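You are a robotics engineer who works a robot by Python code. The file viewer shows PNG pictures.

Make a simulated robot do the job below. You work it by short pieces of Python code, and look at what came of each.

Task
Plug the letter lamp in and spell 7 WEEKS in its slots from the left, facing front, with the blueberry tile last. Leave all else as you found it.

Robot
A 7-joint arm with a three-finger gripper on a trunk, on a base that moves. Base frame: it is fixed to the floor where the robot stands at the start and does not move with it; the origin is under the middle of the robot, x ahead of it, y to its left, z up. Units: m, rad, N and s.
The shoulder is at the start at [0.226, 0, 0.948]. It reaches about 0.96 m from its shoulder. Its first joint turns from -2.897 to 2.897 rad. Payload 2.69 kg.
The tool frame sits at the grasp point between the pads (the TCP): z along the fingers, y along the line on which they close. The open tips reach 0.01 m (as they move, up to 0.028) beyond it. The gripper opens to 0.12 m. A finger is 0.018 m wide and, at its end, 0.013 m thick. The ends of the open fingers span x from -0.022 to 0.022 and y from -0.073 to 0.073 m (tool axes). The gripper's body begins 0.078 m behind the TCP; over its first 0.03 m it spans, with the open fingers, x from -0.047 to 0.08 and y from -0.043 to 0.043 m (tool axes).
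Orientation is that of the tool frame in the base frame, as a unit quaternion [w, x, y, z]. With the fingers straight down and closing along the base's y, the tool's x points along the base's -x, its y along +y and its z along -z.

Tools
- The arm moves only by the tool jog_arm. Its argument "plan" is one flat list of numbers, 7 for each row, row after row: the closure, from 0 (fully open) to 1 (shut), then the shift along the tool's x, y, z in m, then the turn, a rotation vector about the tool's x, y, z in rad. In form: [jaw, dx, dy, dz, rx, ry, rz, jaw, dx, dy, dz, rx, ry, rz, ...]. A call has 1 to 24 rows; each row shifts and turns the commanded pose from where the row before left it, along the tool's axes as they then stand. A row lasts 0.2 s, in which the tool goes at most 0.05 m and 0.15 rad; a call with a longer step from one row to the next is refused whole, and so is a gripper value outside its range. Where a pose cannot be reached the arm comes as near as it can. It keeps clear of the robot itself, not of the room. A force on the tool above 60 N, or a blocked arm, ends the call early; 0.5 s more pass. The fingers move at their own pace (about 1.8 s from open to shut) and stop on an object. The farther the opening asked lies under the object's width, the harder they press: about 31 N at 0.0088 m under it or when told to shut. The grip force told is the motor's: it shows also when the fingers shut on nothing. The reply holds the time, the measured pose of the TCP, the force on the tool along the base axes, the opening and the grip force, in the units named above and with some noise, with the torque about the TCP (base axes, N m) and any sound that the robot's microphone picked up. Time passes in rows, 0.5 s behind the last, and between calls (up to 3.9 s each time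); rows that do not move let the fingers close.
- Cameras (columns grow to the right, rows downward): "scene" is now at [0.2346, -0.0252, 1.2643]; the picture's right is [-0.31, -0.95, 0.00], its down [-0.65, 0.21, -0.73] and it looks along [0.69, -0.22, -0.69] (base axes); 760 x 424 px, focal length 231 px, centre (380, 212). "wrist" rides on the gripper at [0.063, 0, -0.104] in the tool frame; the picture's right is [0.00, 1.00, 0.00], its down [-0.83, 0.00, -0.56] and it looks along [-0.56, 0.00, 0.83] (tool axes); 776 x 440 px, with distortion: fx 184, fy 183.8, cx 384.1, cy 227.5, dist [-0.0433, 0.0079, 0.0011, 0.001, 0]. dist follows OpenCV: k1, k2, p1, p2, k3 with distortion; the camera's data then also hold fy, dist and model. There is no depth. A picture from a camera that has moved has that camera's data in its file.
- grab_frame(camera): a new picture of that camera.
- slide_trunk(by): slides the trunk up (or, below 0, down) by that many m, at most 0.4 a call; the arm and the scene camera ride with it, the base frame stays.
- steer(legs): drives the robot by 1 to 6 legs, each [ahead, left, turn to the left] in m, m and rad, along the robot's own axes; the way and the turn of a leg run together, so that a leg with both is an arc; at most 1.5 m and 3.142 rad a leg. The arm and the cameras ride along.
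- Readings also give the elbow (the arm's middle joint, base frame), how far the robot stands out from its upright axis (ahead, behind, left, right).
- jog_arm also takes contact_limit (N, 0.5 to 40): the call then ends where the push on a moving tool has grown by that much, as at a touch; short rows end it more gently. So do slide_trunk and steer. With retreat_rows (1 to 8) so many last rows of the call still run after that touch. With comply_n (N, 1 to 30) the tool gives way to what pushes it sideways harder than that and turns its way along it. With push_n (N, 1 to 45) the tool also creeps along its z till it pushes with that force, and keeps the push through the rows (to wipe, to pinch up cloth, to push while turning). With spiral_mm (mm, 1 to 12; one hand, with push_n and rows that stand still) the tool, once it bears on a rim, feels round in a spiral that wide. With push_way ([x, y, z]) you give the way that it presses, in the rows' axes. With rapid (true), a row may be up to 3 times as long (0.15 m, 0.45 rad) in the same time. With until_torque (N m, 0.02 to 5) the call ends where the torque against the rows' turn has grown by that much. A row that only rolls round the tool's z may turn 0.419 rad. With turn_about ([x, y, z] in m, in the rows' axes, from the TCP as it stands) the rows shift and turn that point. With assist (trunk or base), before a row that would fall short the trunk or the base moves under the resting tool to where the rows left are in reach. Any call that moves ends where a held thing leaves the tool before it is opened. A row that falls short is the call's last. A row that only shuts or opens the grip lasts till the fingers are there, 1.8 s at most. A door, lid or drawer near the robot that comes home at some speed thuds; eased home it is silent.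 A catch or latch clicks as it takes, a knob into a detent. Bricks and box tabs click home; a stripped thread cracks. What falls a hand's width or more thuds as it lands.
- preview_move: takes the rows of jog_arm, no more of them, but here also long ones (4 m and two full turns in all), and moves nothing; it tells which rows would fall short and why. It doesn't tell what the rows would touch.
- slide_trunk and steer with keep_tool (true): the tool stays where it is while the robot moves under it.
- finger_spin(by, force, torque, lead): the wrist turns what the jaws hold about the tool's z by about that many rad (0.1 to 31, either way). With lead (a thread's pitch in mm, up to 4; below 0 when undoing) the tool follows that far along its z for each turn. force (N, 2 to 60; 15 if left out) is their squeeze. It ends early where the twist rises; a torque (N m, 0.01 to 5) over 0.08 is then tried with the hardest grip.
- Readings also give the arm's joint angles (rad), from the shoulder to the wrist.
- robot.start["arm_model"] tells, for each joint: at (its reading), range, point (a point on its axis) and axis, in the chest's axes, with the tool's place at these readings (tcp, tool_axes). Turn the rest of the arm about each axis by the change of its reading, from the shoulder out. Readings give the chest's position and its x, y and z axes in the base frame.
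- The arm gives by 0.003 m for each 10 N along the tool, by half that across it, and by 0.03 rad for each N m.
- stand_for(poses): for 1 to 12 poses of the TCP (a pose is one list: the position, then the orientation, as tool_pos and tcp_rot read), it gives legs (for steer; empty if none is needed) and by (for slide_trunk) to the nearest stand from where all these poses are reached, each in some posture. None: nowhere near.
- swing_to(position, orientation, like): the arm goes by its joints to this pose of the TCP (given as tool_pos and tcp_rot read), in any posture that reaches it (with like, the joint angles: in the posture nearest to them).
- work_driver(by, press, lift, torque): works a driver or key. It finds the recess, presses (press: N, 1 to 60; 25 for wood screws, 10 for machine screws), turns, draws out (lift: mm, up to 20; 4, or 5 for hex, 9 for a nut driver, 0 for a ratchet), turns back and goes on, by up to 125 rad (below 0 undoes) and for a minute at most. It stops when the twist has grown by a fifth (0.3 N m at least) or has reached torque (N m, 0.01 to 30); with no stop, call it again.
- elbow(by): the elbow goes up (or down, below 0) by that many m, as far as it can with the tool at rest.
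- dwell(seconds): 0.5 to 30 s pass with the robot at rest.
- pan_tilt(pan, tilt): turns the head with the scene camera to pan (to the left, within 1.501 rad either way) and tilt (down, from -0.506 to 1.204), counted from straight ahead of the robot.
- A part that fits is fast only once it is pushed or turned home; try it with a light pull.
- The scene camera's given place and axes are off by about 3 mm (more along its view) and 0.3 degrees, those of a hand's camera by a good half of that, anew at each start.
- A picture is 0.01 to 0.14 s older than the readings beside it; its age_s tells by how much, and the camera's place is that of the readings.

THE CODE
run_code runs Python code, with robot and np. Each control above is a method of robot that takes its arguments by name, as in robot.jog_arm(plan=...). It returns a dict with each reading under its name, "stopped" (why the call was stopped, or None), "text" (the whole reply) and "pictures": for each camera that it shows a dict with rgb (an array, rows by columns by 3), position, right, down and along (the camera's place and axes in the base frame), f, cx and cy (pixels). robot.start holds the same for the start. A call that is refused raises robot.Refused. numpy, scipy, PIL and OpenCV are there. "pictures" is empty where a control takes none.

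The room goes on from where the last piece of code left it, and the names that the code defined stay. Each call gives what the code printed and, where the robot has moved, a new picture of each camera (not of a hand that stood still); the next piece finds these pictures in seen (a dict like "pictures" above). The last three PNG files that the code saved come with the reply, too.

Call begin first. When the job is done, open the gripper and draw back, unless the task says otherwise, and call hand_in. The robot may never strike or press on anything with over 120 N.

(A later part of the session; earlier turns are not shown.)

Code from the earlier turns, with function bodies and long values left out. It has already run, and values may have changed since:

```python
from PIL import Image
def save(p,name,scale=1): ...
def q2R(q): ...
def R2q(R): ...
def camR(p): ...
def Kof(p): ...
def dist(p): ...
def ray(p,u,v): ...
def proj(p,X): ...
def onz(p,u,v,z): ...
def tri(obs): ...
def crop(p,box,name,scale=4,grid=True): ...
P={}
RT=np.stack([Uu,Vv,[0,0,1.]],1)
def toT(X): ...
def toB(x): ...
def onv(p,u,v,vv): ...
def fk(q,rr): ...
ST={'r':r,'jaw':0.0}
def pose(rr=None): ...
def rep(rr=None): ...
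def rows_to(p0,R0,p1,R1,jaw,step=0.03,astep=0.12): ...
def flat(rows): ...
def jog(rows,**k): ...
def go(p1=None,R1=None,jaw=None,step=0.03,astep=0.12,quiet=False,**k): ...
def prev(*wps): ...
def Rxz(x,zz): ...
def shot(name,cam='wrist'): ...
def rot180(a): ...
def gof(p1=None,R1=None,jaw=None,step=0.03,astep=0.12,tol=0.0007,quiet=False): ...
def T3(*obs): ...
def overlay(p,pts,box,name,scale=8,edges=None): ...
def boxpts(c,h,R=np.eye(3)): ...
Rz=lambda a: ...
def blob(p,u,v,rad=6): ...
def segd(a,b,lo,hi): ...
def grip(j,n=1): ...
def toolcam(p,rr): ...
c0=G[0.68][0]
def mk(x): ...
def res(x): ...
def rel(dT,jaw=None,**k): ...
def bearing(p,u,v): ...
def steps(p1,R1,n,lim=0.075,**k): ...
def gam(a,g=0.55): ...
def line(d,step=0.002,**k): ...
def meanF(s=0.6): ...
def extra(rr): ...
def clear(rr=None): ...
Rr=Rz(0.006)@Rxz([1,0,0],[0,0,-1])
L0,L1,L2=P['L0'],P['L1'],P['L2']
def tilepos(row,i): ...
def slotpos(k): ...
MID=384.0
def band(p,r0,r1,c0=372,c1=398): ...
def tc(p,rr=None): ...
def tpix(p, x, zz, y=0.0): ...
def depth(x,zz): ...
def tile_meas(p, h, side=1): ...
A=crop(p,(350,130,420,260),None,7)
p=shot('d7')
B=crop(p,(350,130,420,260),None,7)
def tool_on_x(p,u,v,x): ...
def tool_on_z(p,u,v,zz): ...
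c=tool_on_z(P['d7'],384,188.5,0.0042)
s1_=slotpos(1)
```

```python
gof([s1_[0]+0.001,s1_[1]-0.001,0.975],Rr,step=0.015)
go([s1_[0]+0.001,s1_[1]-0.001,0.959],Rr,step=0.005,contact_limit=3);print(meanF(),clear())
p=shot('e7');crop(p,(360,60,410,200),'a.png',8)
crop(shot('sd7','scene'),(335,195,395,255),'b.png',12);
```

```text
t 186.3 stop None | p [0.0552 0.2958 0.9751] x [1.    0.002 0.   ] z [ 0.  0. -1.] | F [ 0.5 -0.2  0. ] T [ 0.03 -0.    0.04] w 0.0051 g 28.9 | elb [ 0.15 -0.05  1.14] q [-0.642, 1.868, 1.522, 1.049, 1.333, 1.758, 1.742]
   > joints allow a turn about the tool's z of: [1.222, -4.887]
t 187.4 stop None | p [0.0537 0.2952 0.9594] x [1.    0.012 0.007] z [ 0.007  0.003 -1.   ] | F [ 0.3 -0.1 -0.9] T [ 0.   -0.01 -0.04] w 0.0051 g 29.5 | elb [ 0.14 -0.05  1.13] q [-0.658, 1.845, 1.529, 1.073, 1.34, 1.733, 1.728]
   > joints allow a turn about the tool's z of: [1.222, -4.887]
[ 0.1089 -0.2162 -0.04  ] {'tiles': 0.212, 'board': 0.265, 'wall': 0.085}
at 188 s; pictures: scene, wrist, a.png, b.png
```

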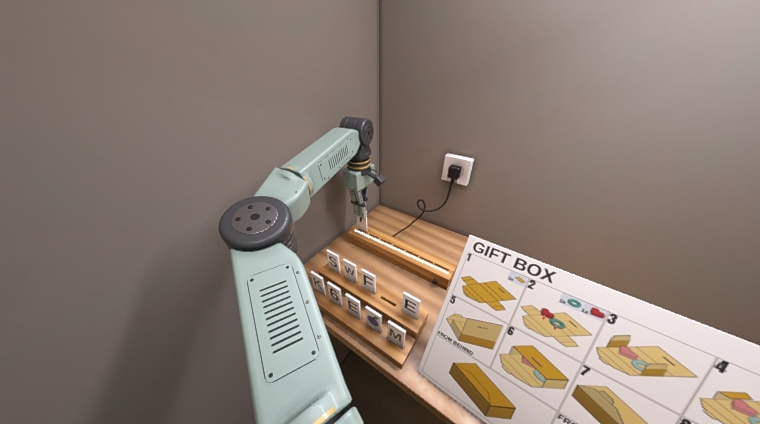

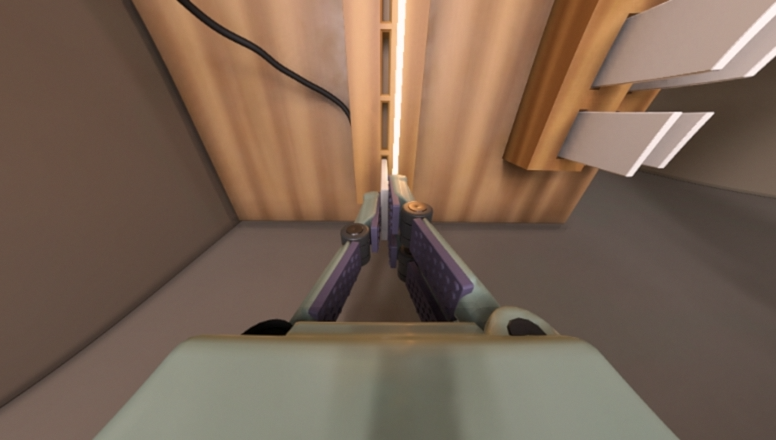

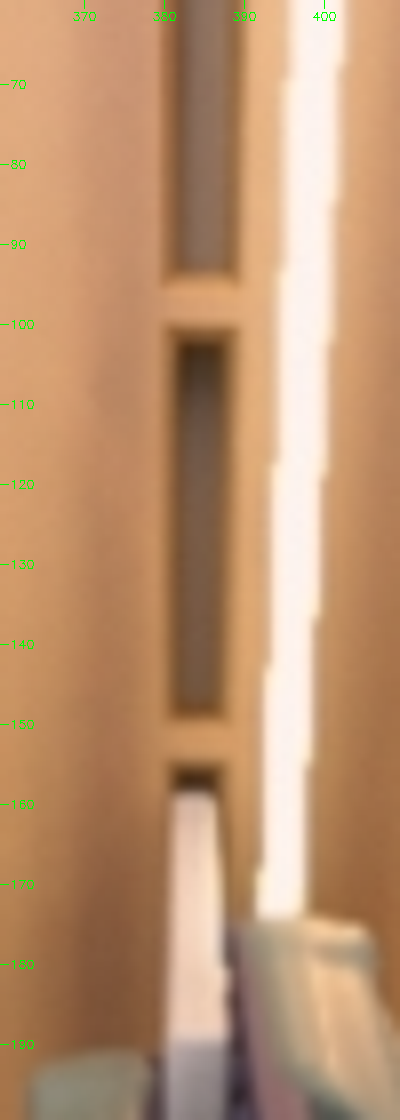

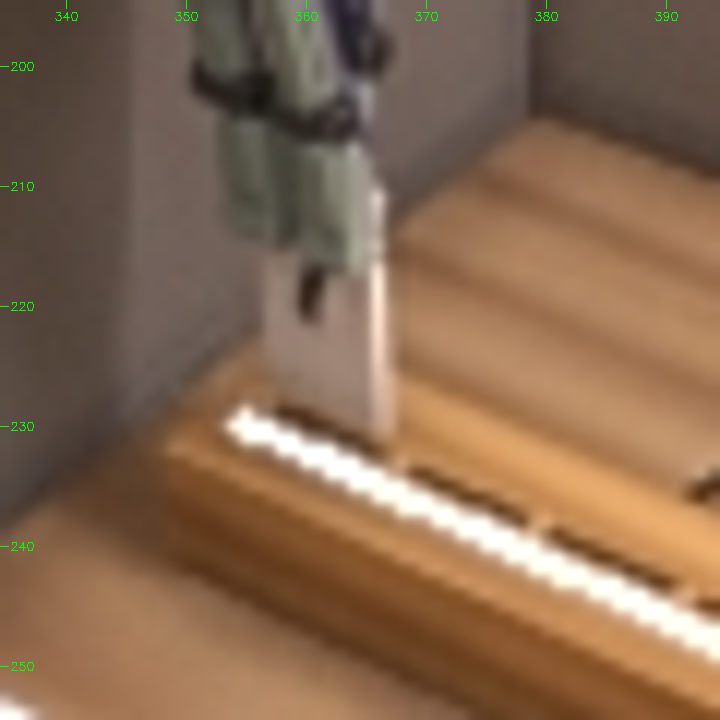

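```python
h=pose()[0][2]-0.8655
xd=tool_on_z(P['e7'],384,152.2,h);print(xd,tool_on_z(P['e7'],384.5,97.5,h),xd[0]-0.0234+0.001)
line([0,0,-0.018],0.0015,contact_limit=4);rep();print(meanF())
p=shot('f7');crop(p,(360,100,410,200),'a.png',8)
crop(shot('sd7','scene'),(335,195,395,255),'b.png',12);
```

```text
[ 0.0229 -0.001   0.0943] [ 0.0698 -0.0009  0.0943] 0.0005365418157263933
t 190.7 stop None | p [0.0533 0.2957 0.9424] x [1.    0.012 0.005] z [ 0.005  0.003 -1.   ] | F [ 0.5 -0.7 -0.4] T [0.   0.   0.01] w 0.0051 g 29.6 | elb [ 0.14 -0.05  1.12] q [-0.668, 1.822, 1.539, 1.103, 1.353, 1.707, 1.714]
   > joints allow a turn about the tool's z of: [1.222, -4.887]
[ 0.1241 -0.2784 -0.73  ]
at 191 s; pictures: scene, wrist, a.png, b.png
```

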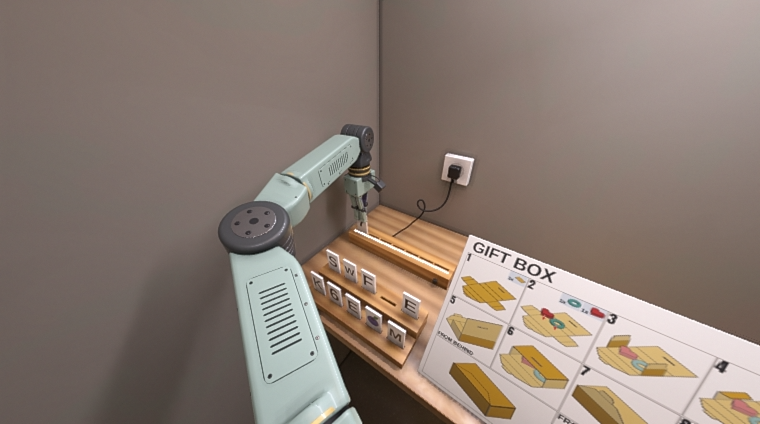

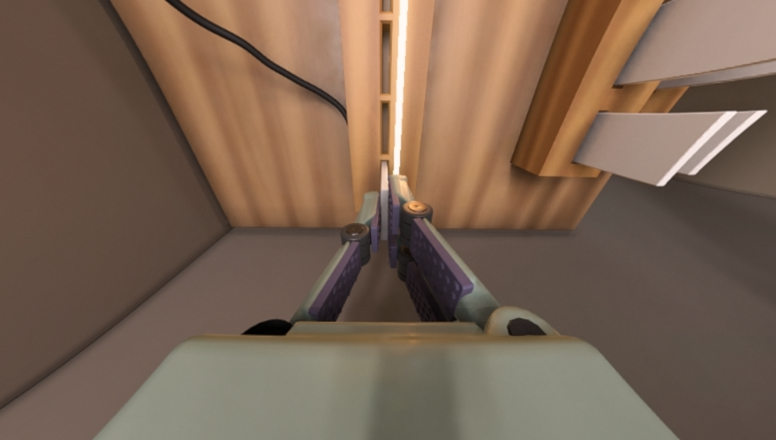

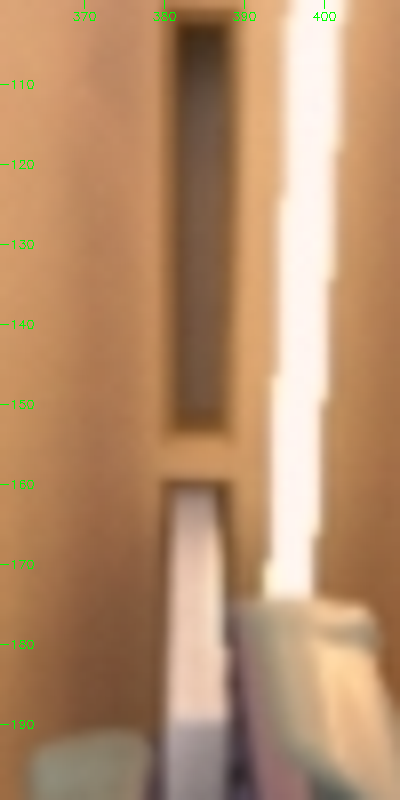

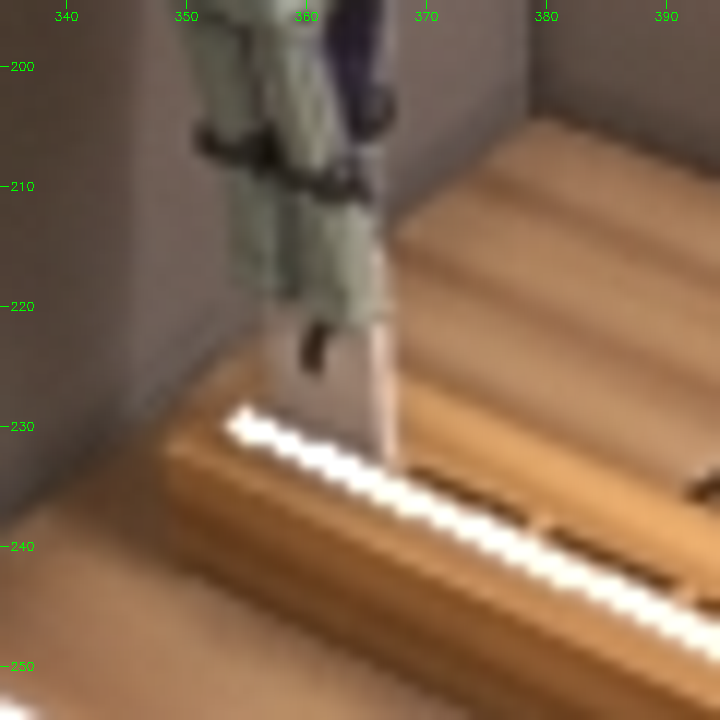

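```python
rr=line([0,0,-0.022],0.0015,contact_limit=5);rep();print(meanF())
p=shot('f7');crop(p,(360,100,410,200),'a.png',8)
```

```text
t 193.4 stop stopped in row 8: the force on the tool changed by as much as was asked; the commanded pose now lies on the row's line, as far along as the tool got | p [0.0533 0.2942 0.9362] x [1.    0.01  0.005] z [ 0.005  0.005 -1.   ] | F [-0.7 -0.7  0.5] T [-0.02  0.01  0.02] w 0.0051 g 29.3 | elb [ 0.14 -0.05  1.12] q [-0.672, 1.815, 1.543, 1.11, 1.356, 1.698, 1.712]
   > joints allow a turn about the tool's z of: [1.222, -4.887]
   > stopped in row 8: the force on the tool changed by as much as was asked; the commanded pose now lies on the row's line, as far along as the tool got
[-0.2178 -0.3729  0.45  ]
at 194 s; pictures: scene, wrist, a.png
```

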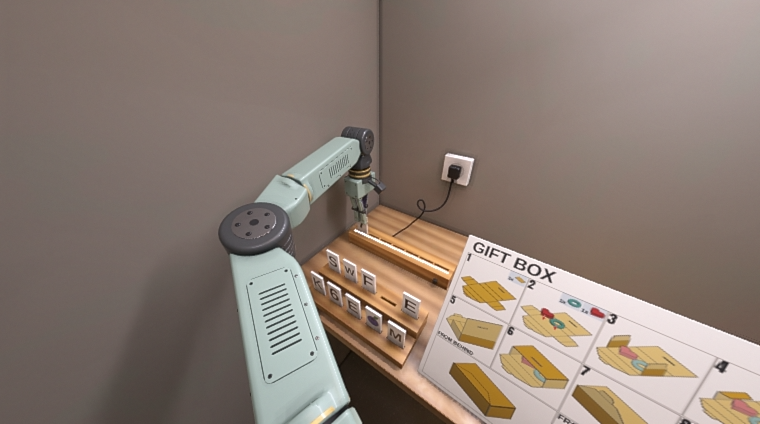

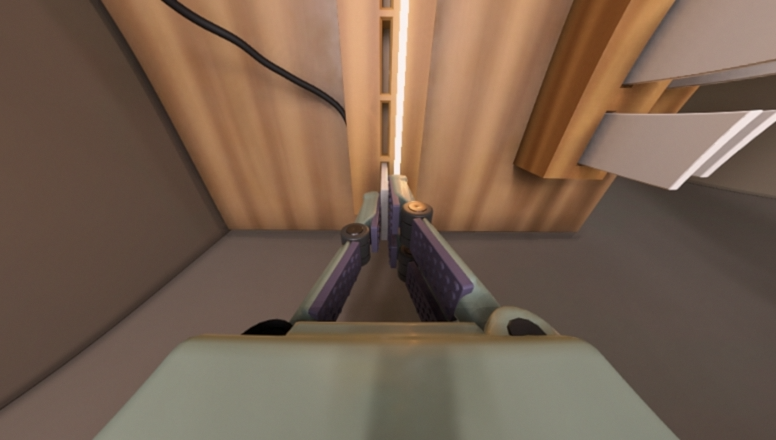

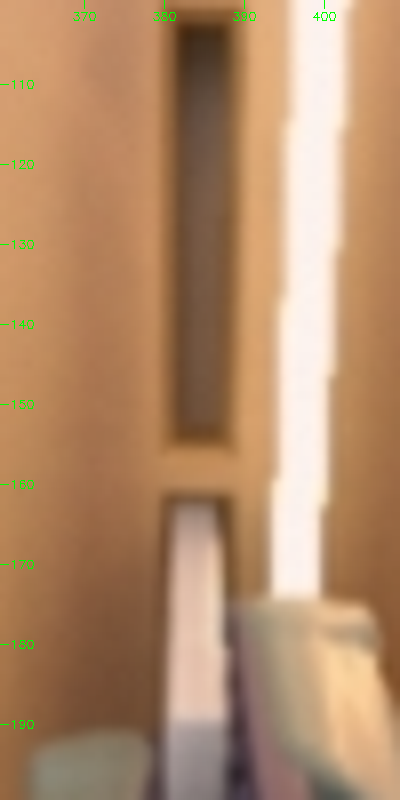

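```python
a=toT(onz(L0,387.8,13.3,0.864));o,d=ray(L0,387.6,23);o=toT(o);d=d@RT;print(a,o+d*(a[0]-o[0])/d[0])
for i in range(3):
    rr=line([0,0,-0.0015],0.0015,contact_limit=12);F=meanF();print(pose()[0],F,extra(rr))
    if F[2]>9: break
```

```text
[0.2164 0.2969 0.864 ] [0.2164 0.2967 0.8485]
[0.0538 0.2964 0.9337] [-0.7196 -0.6688  3.77  ] []
[0.0537 0.2966 0.9337] [ 0.5449 -1.412   5.93  ] []
[0.0535 0.2966 0.9336] [ 1.9396 -1.2121  8.65  ] []
at 197 s; pictures: scene, wrist
```

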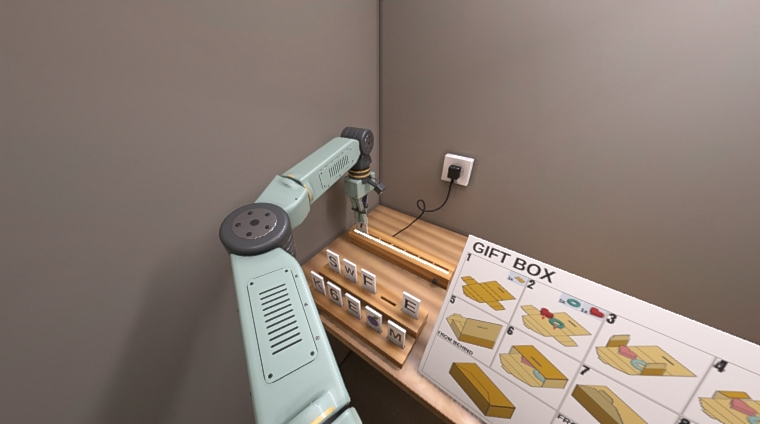

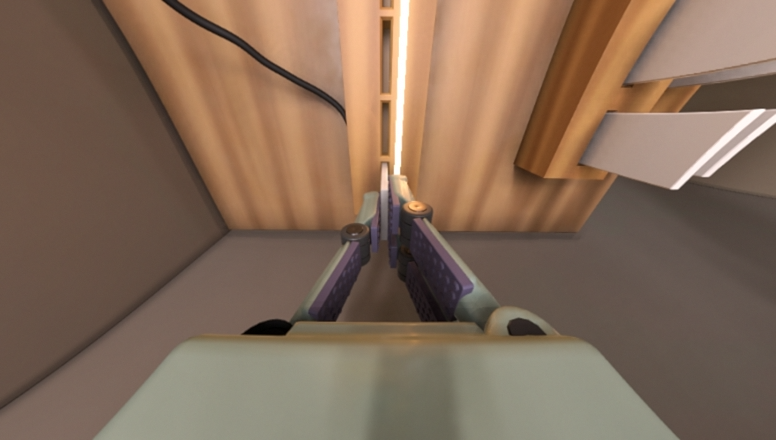

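```python
line([0,0,0.0035],0.002);print(meanF())
grip(0.8);print(meanF())
line([0,0,0.05],0.008,contact_limit=4);rep()
shot('g7');crop(shot('sd7','scene'),(335,185,405,255),'b.png',11);
```

```text
[-0.3382 -0.8684  3.35  ]
[ 0.2868  0.1422 -0.17  ]
t 202.1 stop None | p [0.0544 0.2963 0.9815] x [1.    0.012 0.005] z [ 0.005  0.005 -1.   ] | F [-0.5  0.7  0. ] T [ 0.02  0.01 -0.03] w 0.0239 g 0.1 | elb [ 0.15 -0.04  1.14] q [-0.634, 1.876, 1.517, 1.023, 1.328, 1.77, 1.745]
   > joints allow a turn about the tool's z of: [1.222, -4.887]
at 202 s; pictures: scene, wrist, b.png
```

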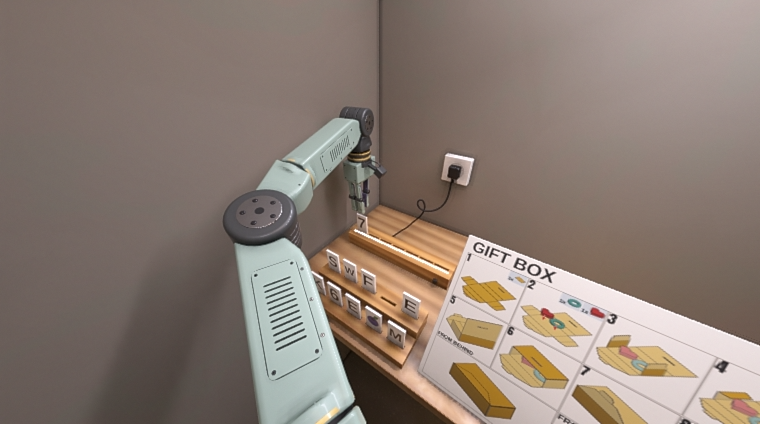

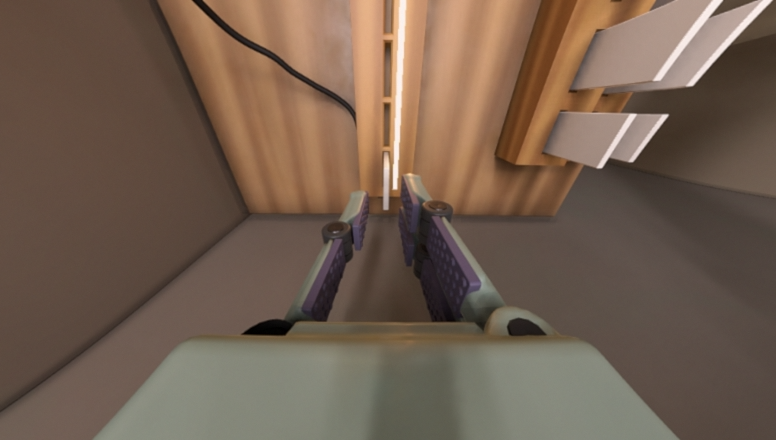

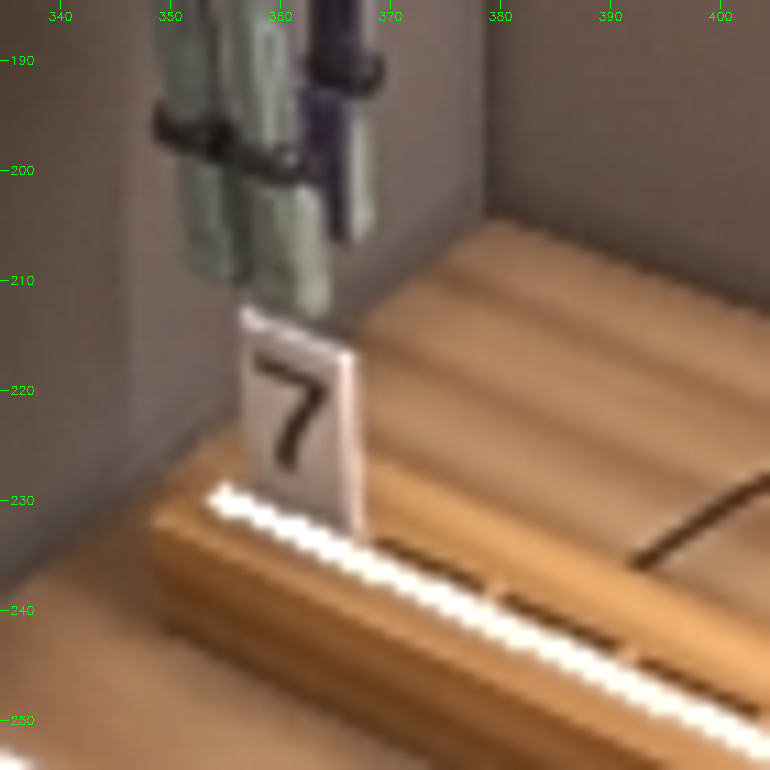

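```python
def settle(): ST['r']=robot.dwell(seconds=0.5)
def pick_hover(t,R):
    p0=pose()[0]
    if p0[2]<0.98: line([0,0,0.985-p0[2]],0.01)
    ok=steps([t[0],t[1],0.985],R,2,lim=0.07,jaw=0.78)
    assert ok
    gof(t+[0,0,0.045],R,quiet=True);settle();p=shot('ph')
    m=tile_meas(p,pose()[0][2]-t[2]);print('hover',pose()[0],m.ravel());return m
def tile_ends(p,h):
    c=int(round(band(p,int(tpix(p,0,h)[1])-3,int(tpix(p,0,h)[1])+4)[0]));g=p['rgb'][:,c-1:c+2,2].astype(float).mean(1);d=np.diff(g);out=[]
    for x,sgn in((0.02,1),(-0.02,-1)):
        r0=int(round(tpix(p,x,h)[1]));w=np.clip(sgn*d[r0-5:r0+5],0,None)**2;row=(w*(np.arange(r0-5,r0+5)+0.5)).sum()/w.sum()
        out.append(tool_on_z(p,c,row,h)[0])
    return np.array(out)
def pick_down(t,m):
    assert abs(m[:,0]).max()<0.005 and 0.0035<m[:,1].min() and m[:,1].max()<0.0065
    e=tile_ends(P['ph'],pose()[0][2]-t[2]);print('ends',e)
    dx=e.mean() if abs(e[0]-e[1]-0.04)<0.002 else 0
    jog([[ST['jaw'],dx,m[:,0].mean(),0,0,0,0]])
    rr=line([0,0,t[2]+0.004-pose()[0][2]],0.008,contact_limit=4);assert not rr['stopped']
    for i in range(3):
        settle();p=shot('pd');h=pose()[0][2]-t[2];m=tile_meas(p,h);print('down',pose()[0],m.ravel())
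        if abs(m[:,0].mean())<0.0005: break
        assert abs(m[:,0]).max()<0.004
        jog([[ST['jaw'],0,m[:,0].mean(),0,0,0,0]])
    e=tile_ends(p,h);print('ends',e);ST['ends']=e;ST['h']=h
def pick_lift():
    grip(0.9);grip(1.0);print('closed',meanF(),ST['r']['grip_width'])
    rr=line([0,0,0.03],0.003,contact_limit=8);rep();assert not rr['stopped'];print(meanF())
    shot('pl')
tW=tilepos('b',1)
m=pick_hover(tW,Rr);pick_down(tW,m);pick_lift()
Image.fromarray(np.hstack([crop(P[k],(350,130,420,260),None,6) for k in('ph','pd','pl')])).save('a.png')
```

```text
t 204.7 stop None | p [0.1571 0.1179 0.9829] x [1.    0.002 0.   ] z [ 0.     0.002 -1.   ] | F [0.2 0.7 0.3] T [-0.04 -0.01  0.01] w 0.0264 g 0.0 | elb [ 0.13 -0.24  1.15] q [-1.208, 1.892, 1.283, 1.913, 1.168, 1.719, 1.395]
   > joints allow a turn about the tool's z of: [1.571, -1.222]
{'tiles': 0.267, 'board': 0.247, 'wall': 0.162}
hover [0.1579 0.1192 0.9792] [0.0017 0.0049 0.0015 0.005 ]
ends [ 0.021  -0.0187]
down [0.1596 0.1162 0.9409] [-0.0007  0.0049 -0.0009  0.0049]
down [0.1597 0.117  0.9393] [0.0007 0.0049 0.0006 0.0049]
down [0.1596 0.1158 0.9389] [-0.0007  0.0048 -0.0009  0.0049]
ends [ 0.0198 -0.0196]
closed [ 0.0563 -0.0924  0.14  ] 0.0053
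t 216.8 stop None | p [0.16   0.1171 0.9691] x [1.   0.01 0.  ] z [ 0.  0. -1.] | F [ 0.7 -0.2  1. ] T [ 0.01 -0.03  0.02] w 0.0053 g 29.5 | elb [ 0.13 -0.24  1.15] q [-1.216, 1.874, 1.299, 1.944, 1.189, 1.7, 1.374]
   > joints allow a turn about the tool's z of: [1.571, -1.222]
[-0.1293 -0.017  -0.11  ]
at 217 s; pictures: scene, wrist, a.png
```

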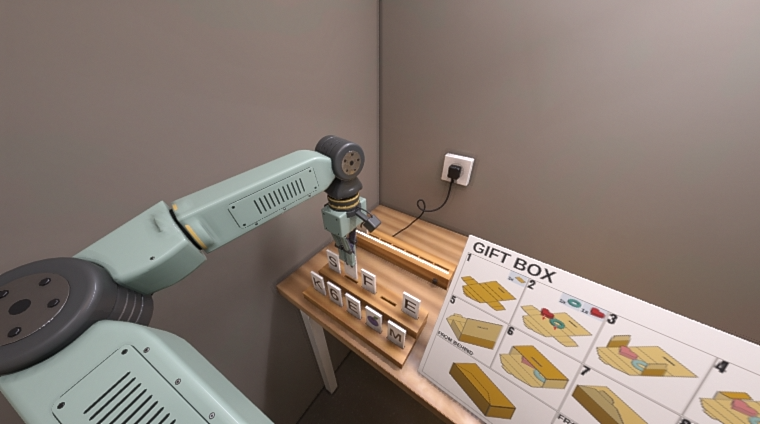

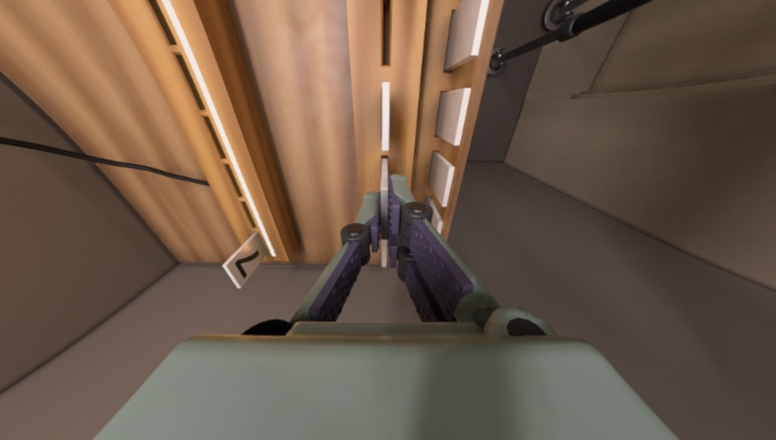

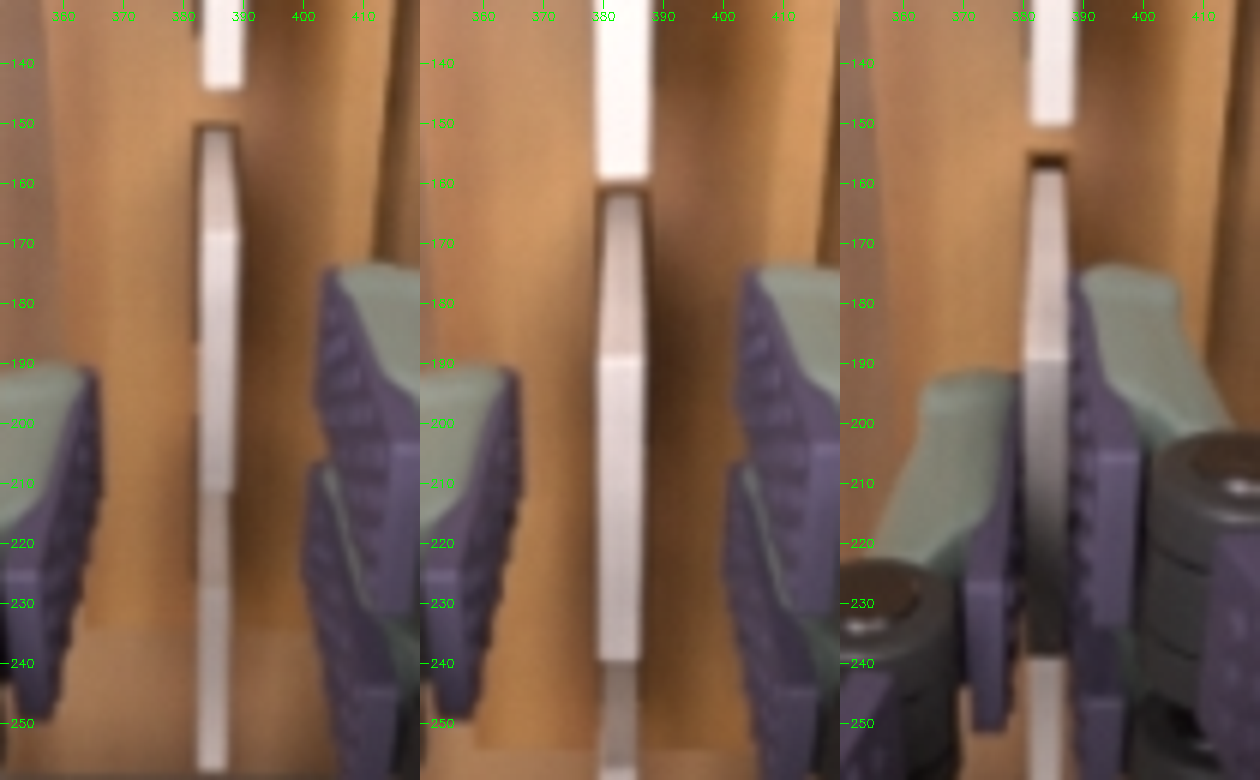

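```python
def strip_col(p,row):
    a=p['rgb'][row-2:row+3,365:410,2].astype(float).mean(0);return a
def slot_meas(p,side=1):
    P0,R0=pose();h=P0[2]-0.8655
    # light strip centre at two rows
    ys=[]
    for row in (110,150):
        c0,c1=(389,412) if side>0 else (357,380)
        c,w=band(p,row-5,row+6,c0,c1);ys.append((tool_on_z(p,c,row,h),tool_on_z(p,MID,row,h)))
    off=[a[1]-b[1]-side*0.0117 for a,b in ys];xs=[a[0] for a,b in ys]
    yaw=(off[0]-off[1])/(xs[0]-xs[1]);y0=off[1]-yaw*xs[1]*0.5
    g=p['rgb'][:,382:387,:].astype(float).mean(1);red=g[:,0];blue=g[:,2]
    rb=int(round(tpix(p,0.02,ST['h']+0.08)[1]));d=np.diff(blue);w=np.clip(d[rb-4:rb+4],0,None)**3;rowb=(w*(np.arange(rb-4,rb+4)+0.5)).sum()/w.sum()
    xb=tool_on_z(p,384,rowb,ST['h']+0.08)[0]
    re=int(round(tpix(p,0.021,h)[1]));d=-np.diff(red);lo=re-4;hi=min(re+4,int(rowb));w=np.clip(d[lo:hi],0,None)**3;rowe=(w*(np.arange(lo,hi)+0.5)).sum()/w.sum()
    xe=tool_on_z(p,384,rowe,h)[0]
    return dict(dx=xe-xb-0.0008,dy=y0,yaw=yaw,rowb=rowb,rowe=rowe,xb=xb)
def fmt(m): return {k:round(float(v),4) for k,v in m.items()}
def place_hover(k,R):
    s=slotpos(k);p0=pose()[0]
    go([p0[0],p0[1],1.035],R,step=0.02,quiet=True)
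    assert steps([s[0],s[1]-0.001,1.035],R,2,lim=0.07)
    gof([s[0],s[1]-0.001,1.025],R,quiet=True)
    rr=go([s[0],s[1]-0.001,0.8655+ST['h']+0.08+0.011],R,step=0.005,contact_limit=3,quiet=True);assert not rr['stopped']
    settle();rep();return shot('sh')
p=place_hover(2,Rr);print(fmt(slot_meas(p)))
crop(p,(360,90,410,200),'a.png',8);
```

```text
t 221.3 stop None | p [0.1024 0.2957 1.0341] x [ 1.     0.01  -0.003] z [-0.003 -0.003 -1.   ] | F [ 0.2  0.2 -1.5] T [0.   0.01 0.  ] w 0.0053 g 29.7 | elb [ 0.16 -0.04  1.17] q [-0.632, 1.958, 1.466, 1.105, 1.265, 1.833, 1.637]
   > joints allow a turn about the tool's z of: [1.396, -4.712]
{'tiles': 0.228, 'board': 0.269, 'wall': 0.136}
t 226.4 stop None | p [0.1036 0.297  0.9619] x [1.    0.006 0.002] z [ 0.002 -0.    -1.   ] | F [0.1 0.6 0.5] T [0.02 0.02 0.01] w 0.0053 g 29.1 | elb [ 0.14 -0.06  1.14] q [-0.681, 1.864, 1.506, 1.237, 1.309, 1.726, 1.59]
   > mean force: [0.14, 0.09, -0.06]
{'dx': -0.0013, 'dy': -0.0003, 'yaw': 0.0029, 'rowb': 158.2085, 'rowe': 155.9821, 'xb': 0.0195}
at 226 s; pictures: scene, wrist, a.png
```

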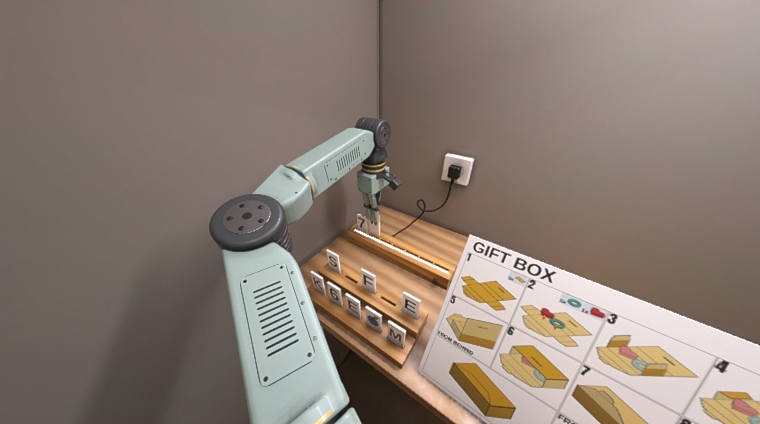

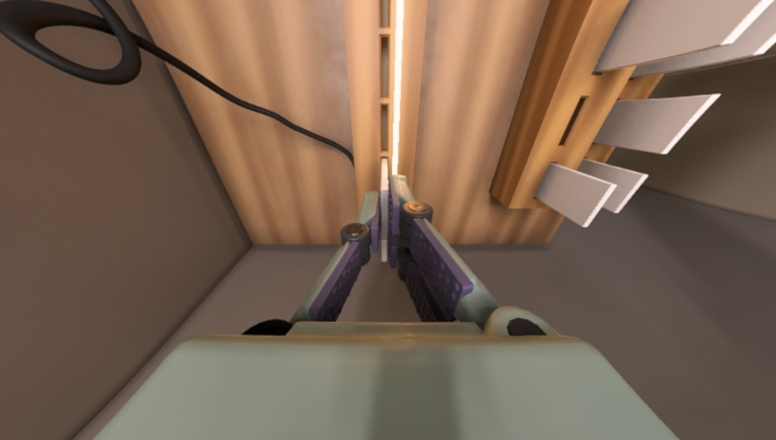

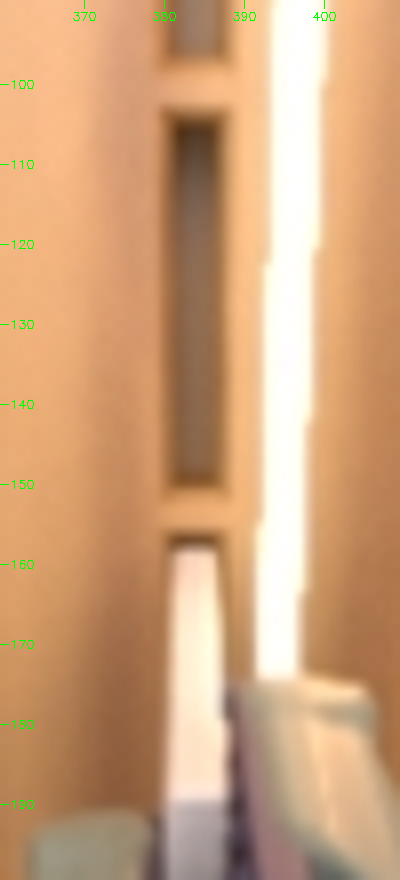

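```python
def align(meas=slot_meas):
    for i in range(5):
        m=meas(shot('sh'));print(fmt(m))
        if abs(m['dx'])<0.0008 and abs(m['dy'])<0.0007: return True
        assert abs(m['dx'])<0.004 and abs(m['dy'])<0.004
        jog([[1.0,0.8*m['dx'],0.8*m['dy'],0,0,0,0]]);settle()
    return False
def insert():
    zf=0.8495+ST['h']+0.08
    rr=line([0,0,zf-0.006-pose()[0][2]],0.0015,contact_limit=5);F=meanF();z_=pose()[0][2];print('contact',rr['stopped'] is not None,z_,zf,F)
    if z_>zf+0.004: rep();return False
    for i in range(4):
        if F[2]>4: break
        rr=line([0,0,-0.0015],0.0015,contact_limit=12);F=meanF();print(pose()[0],F,extra(rr))
    shot('si');return F[2]>4 and pose()[0][2]<zf+0.002
def release():
    F=meanF(0.5)
    if F[2]>2: line([0,0,min(0.003,F[2]/2500)],0.002)
    grip(0.8);rr=line([0,0,0.05],0.008,contact_limit=4);rep();shot('sr')
align()
if insert(): release()
crop(shot('sd7','scene'),(335,185,465,295),'b.png',7);
```

```text
{'dx': -0.0013, 'dy': -0.0003, 'yaw': 0.0027, 'rowb': 158.2115, 'rowe': 155.9948, 'xb': 0.0195}
{'dx': -0.0005, 'dy': -0.0011, 'yaw': 0.0038, 'rowb': 158.0505, 'rowe': 155.1925, 'xb': 0.0214}
{'dx': -0.0004, 'dy': 0.0008, 'yaw': -0.006, 'rowb': 158.0345, 'rowe': 154.8275, 'xb': 0.0207}
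{'dx': -0.0002, 'dy': -0.0, 'yaw': -0.0012, 'rowb': 158.0597, 'rowe': 154.9453, 'xb': 0.0217}
contact True 0.9358 0.9339 [-0.5864  0.4937  0.35  ]
[0.1017 0.2955 0.9357] [-0.1566  0.1612  4.15  ] []
t 240.5 stop None | p [0.1002 0.2957 0.9869] x [1.    0.004 0.002] z [ 0.002 -0.    -1.   ] | F [ 0.8 -0.7  1.2] T [-0.02 -0.    0.  ] w 0.0238 g 0.1 | elb [ 0.15 -0.05  1.14] q [-0.667, 1.892, 1.489, 1.192, 1.295, 1.763, 1.611]
   > joints allow a turn about the tool's z of: [1.396, -4.712]
at 240 s; pictures: scene, wrist, b.png
```

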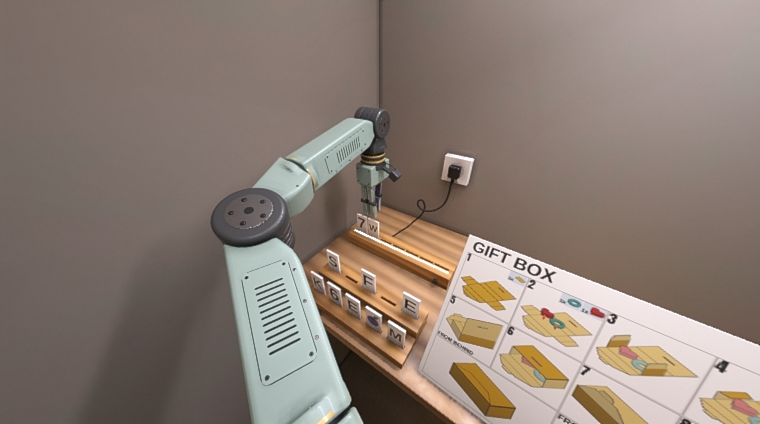

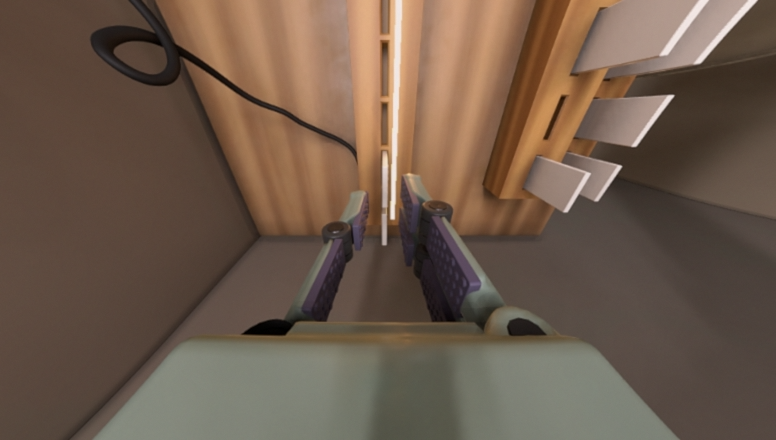

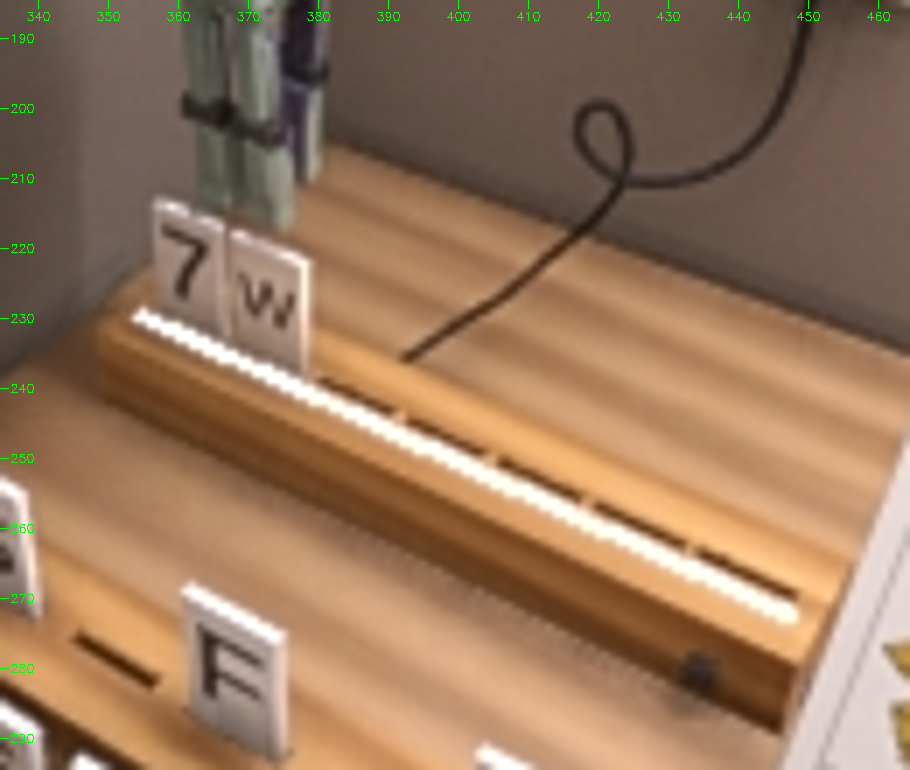

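```python
CF=dict(c0);CF['position']=np.array([0.0625,0.0002,-0.104])
def tc(p,rr=None): return CF
tE=tilepos('f',2)
m=pick_hover(tE,Rr);pick_down(tE,m);pick_lift()
Image.fromarray(np.hstack([crop(P[k],(350,130,420,260),None,6) for k in('ph','pd','pl')])).save('a.png')
p=place_hover(3,Rr);print(fmt(slot_meas(p)))
crop(p,(360,90,410,200),'b.png',8);
```

```text
t 243.3 stop None | p [0.2155 0.0587 0.9839] x [ 1.    -0.     0.005] z [ 0.005  0.003 -1.   ] | F [ 0.1  0.5 -0.9] T [0.04 0.   0.04] w 0.0265 g 0.1 | elb [ 0.14 -0.29  1.15] q [-1.367, 1.878, 1.157, 2.169, 1.077, 1.714, 1.274]
   > joints allow a turn about the tool's z of: [1.745, -0.524]
{'tiles': 0.272, 'board': 0.196, 'wall': 0.174}
hover [0.2135 0.059  0.9527] [0.0018 0.0051 0.0019 0.005 ]
ends [ 0.0227 -0.0168]
down [0.219  0.0574 0.913 ] [0.0006 0.0048 0.0006 0.005 ]
down [0.2179 0.0563 0.9138] [-0.0008  0.005  -0.0008  0.005 ]
down [0.2181 0.0573 0.9131] [0.     0.0049 0.0001 0.0049]
ends [ 0.0187 -0.0212]
closed [-0.0412  0.1957 -0.07  ] 0.0053
t 255.2 stop None | p [0.218  0.0564 0.9421] x [ 1.    -0.     0.004] z [ 0.004  0.001 -1.   ] | F [0.5 0.2 0.1] T [-0.    0.02 -0.01] w 0.0053 g 30.5 | elb [ 0.14 -0.29  1.13] q [-1.368, 1.827, 1.237, 2.236, 1.157, 1.662, 1.248]
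   > joints allow a turn about the tool's z of: [1.745, -0.873]
[-0.2374  0.0113 -0.28  ]
t 260.1 stop None | p [0.1448 0.297  1.0344] x [1.    0.014 0.002] z [ 0.002 -0.002 -1.   ] | F [0.1 0.3 0.1] T [0.   0.01 0.02] w 0.0053 g 29.9 | elb [ 0.16 -0.05  1.17] q [-0.644, 1.972, 1.445, 1.23, 1.223, 1.813, 1.51]
   > joints allow a turn about the tool's z of: [1.396, -4.538]
{'tiles': 0.231, 'board': 0.271, 'wall': 0.178}
t 265.3 stop None | p [0.15   0.2956 0.9608] x [ 1.     0.006 -0.002] z [-0.002  0.    -1.   ] | F [0.2 0.  0.1] T [-0.02 -0.02 -0.01] w 0.0053 g 30.1 | elb [ 0.15 -0.06  1.14] q [-0.691, 1.892, 1.51, 1.379, 1.267, 1.689, 1.459]
   > mean force: [0.01, -0.46, 0.1]
{'dx': -0.001, 'dy': -0.0001, 'yaw': 0.0009, 'rowb': 158.8799, 'rowe': 156.6798, 'xb': 0.0182}
at 265 s; pictures: scene, wrist, a.png, b.png
```

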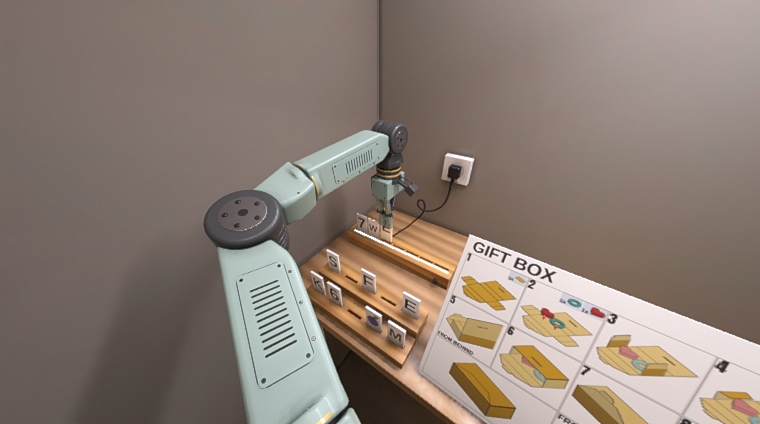

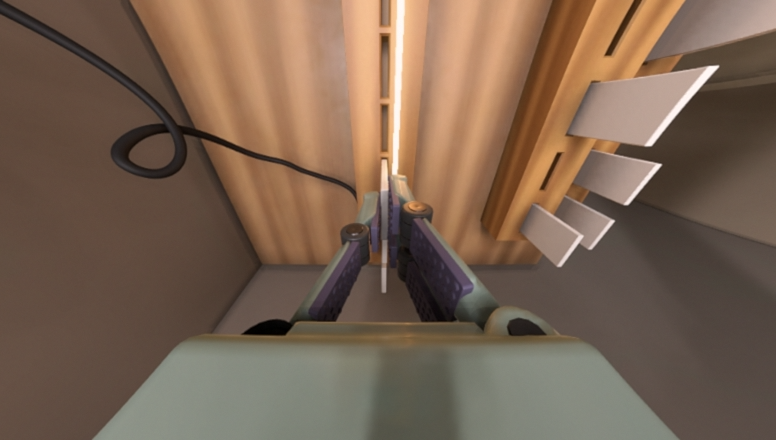

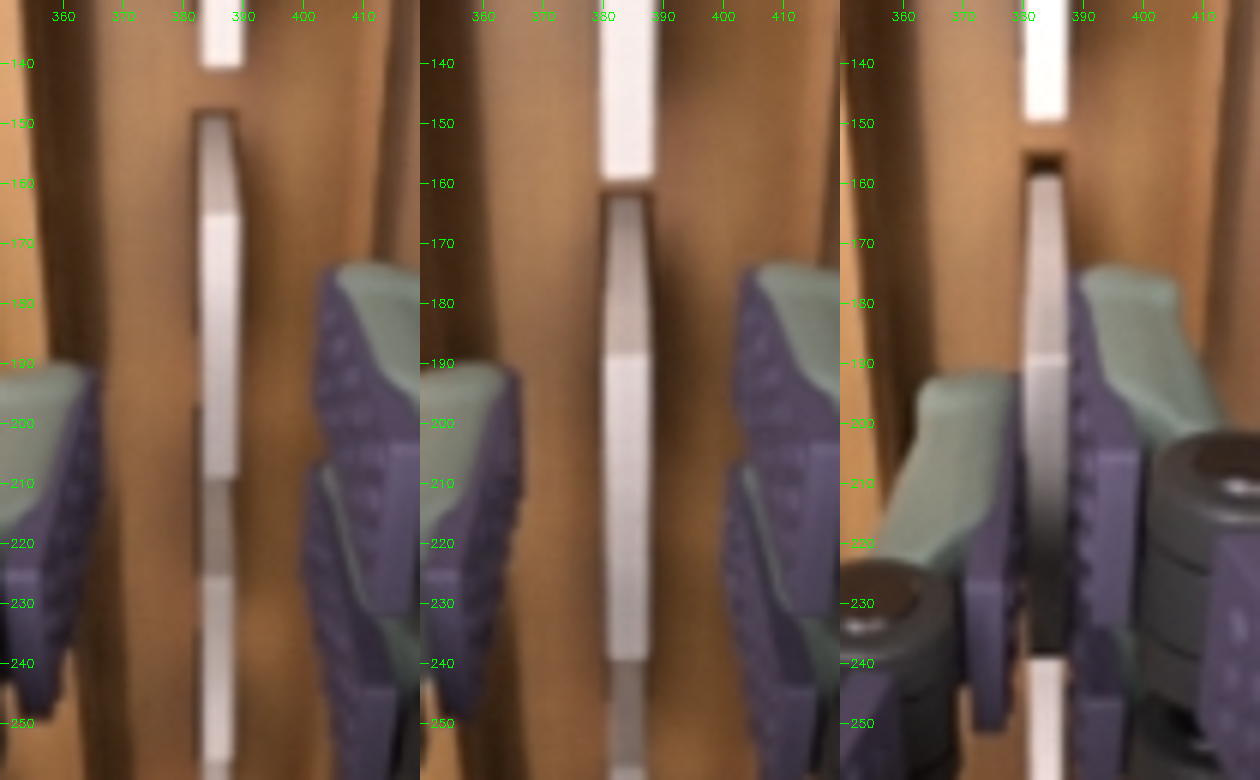

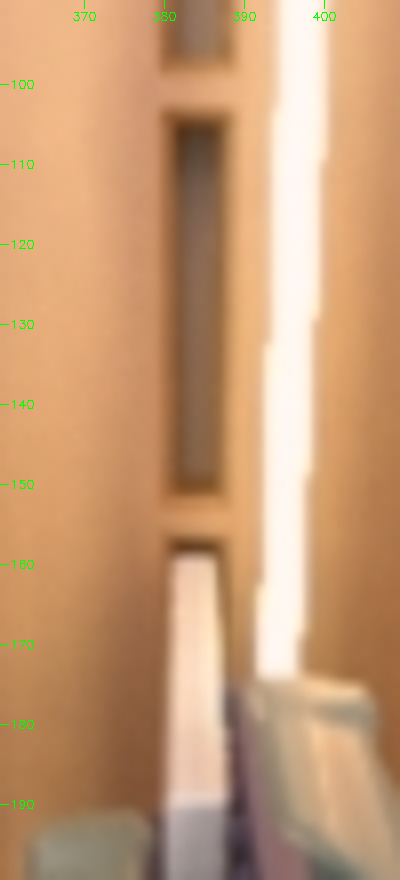

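```python
align()
if insert(): release()
crop(shot('sd7','scene'),(335,185,465,295),'b.png',7);
Rl=Rz(0.006)@Rxz([-1,0,0],[0,0,-1]);Rw=Rxz([0,1,0],[0,0,-1])
prev(([0.22,0.2,1.0],Rr),([0.22,0.2,1.0],Rw),([0.22,0.2,1.0],Rl),([0.332,0.12,0.985],Rl),([0.332,0.12,0.938],Rl),([0.332,0.12,1.03],Rl),([0.195,0.297,1.03],Rl),([0.195,0.297,0.93],Rl))
```

```text
{'dx': -0.001, 'dy': -0.0001, 'yaw': 0.0008, 'rowb': 158.89, 'rowe': 156.6948, 'xb': 0.0182}
{'dx': 0.0006, 'dy': -0.0004, 'yaw': 0.0028, 'rowb': 158.8443, 'rowe': 155.3008, 'xb': 0.0182}
contact True 0.9367 0.9346 [-0.2402  0.4317  0.6   ]
[0.1487 0.2958 0.9366] [-0.1491 -0.1071  4.06  ] []
22 every row is in reach
at 273 s; pictures: scene, wrist, b.png
```

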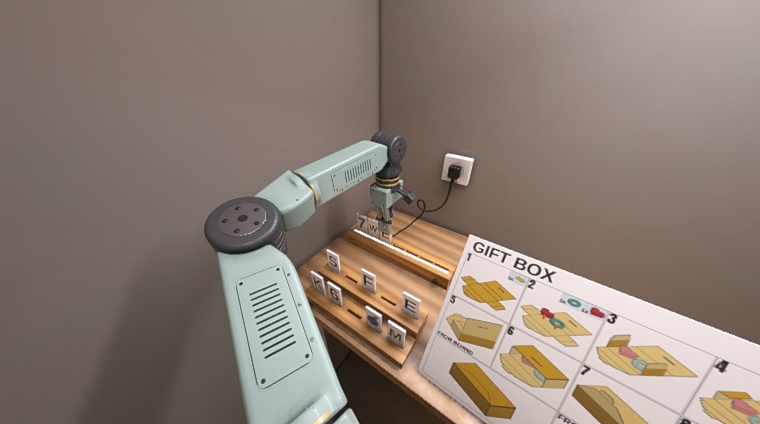

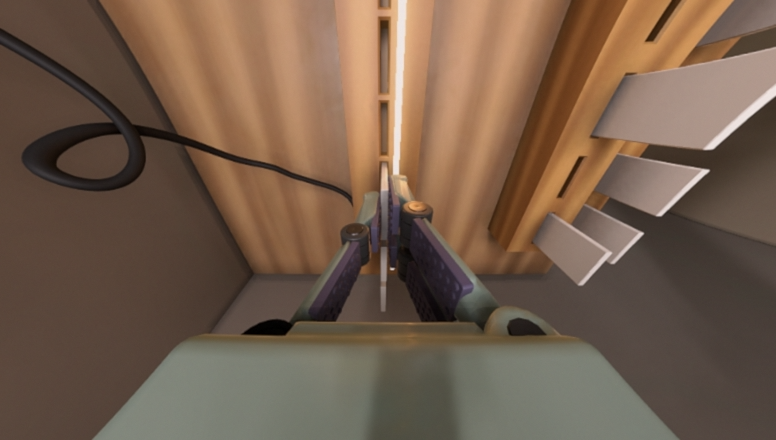

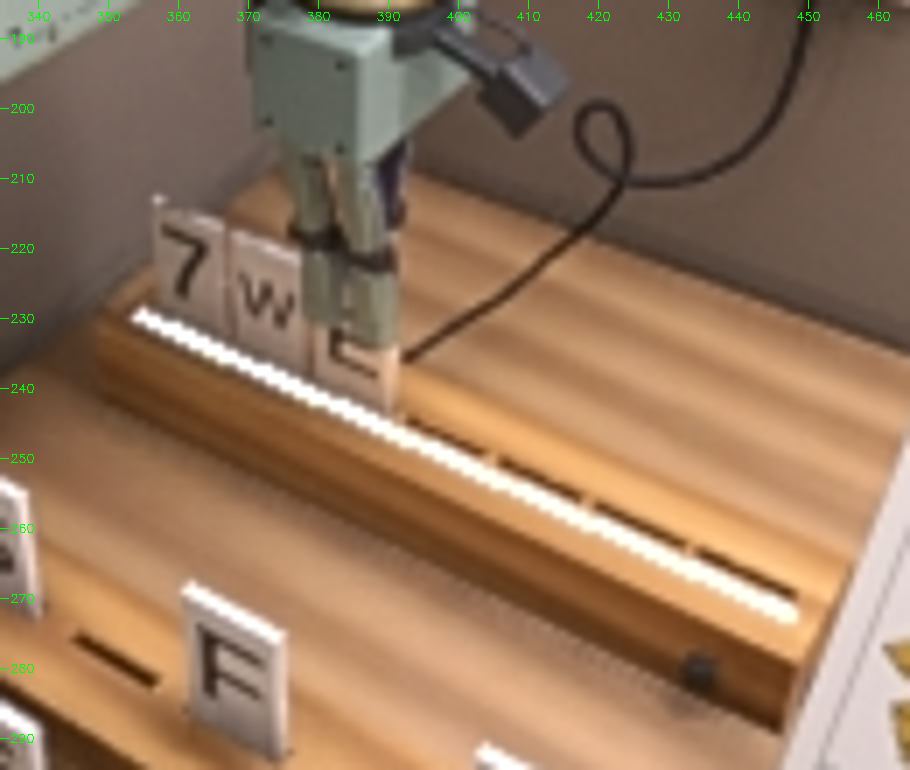

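```python
for i in range(3):
    rr=line([0,0,-0.0015],0.0015,contact_limit=12);F=meanF();print(pose()[0],toT(shot('tmp')['position']),F,extra(rr))
    if F[2]>9: break
print(toT(P['f7']['position']))
if pose()[0][2]<0.938: release()
crop(shot('sd7','scene'),(335,185,465,295),'b.png',7);
```

```text
[0.1487 0.2961 0.9365] [0.2119 0.2971 1.0406] [-0.1325 -1.1848  8.03  ] []
[0.1486 0.2956 0.9365] [0.2107 0.2966 1.0404] [0.9055 0.0968 9.95  ] []
[0.1161 0.2969 1.0401]
t 279.2 stop None | p [0.1465 0.2961 0.9844] x [1.    0.004 0.002] z [ 0.002  0.002 -1.   ] | F [0.9 0.7 0.1] T [0.01 0.   0.02] w 0.0242 g 0.1 | elb [ 0.15 -0.06  1.16] q [-0.684, 1.918, 1.485, 1.34, 1.248, 1.724, 1.48]
   > joints allow a turn about the tool's z of: [1.571, -4.538]
at 279 s; pictures: scene, wrist, b.png
```

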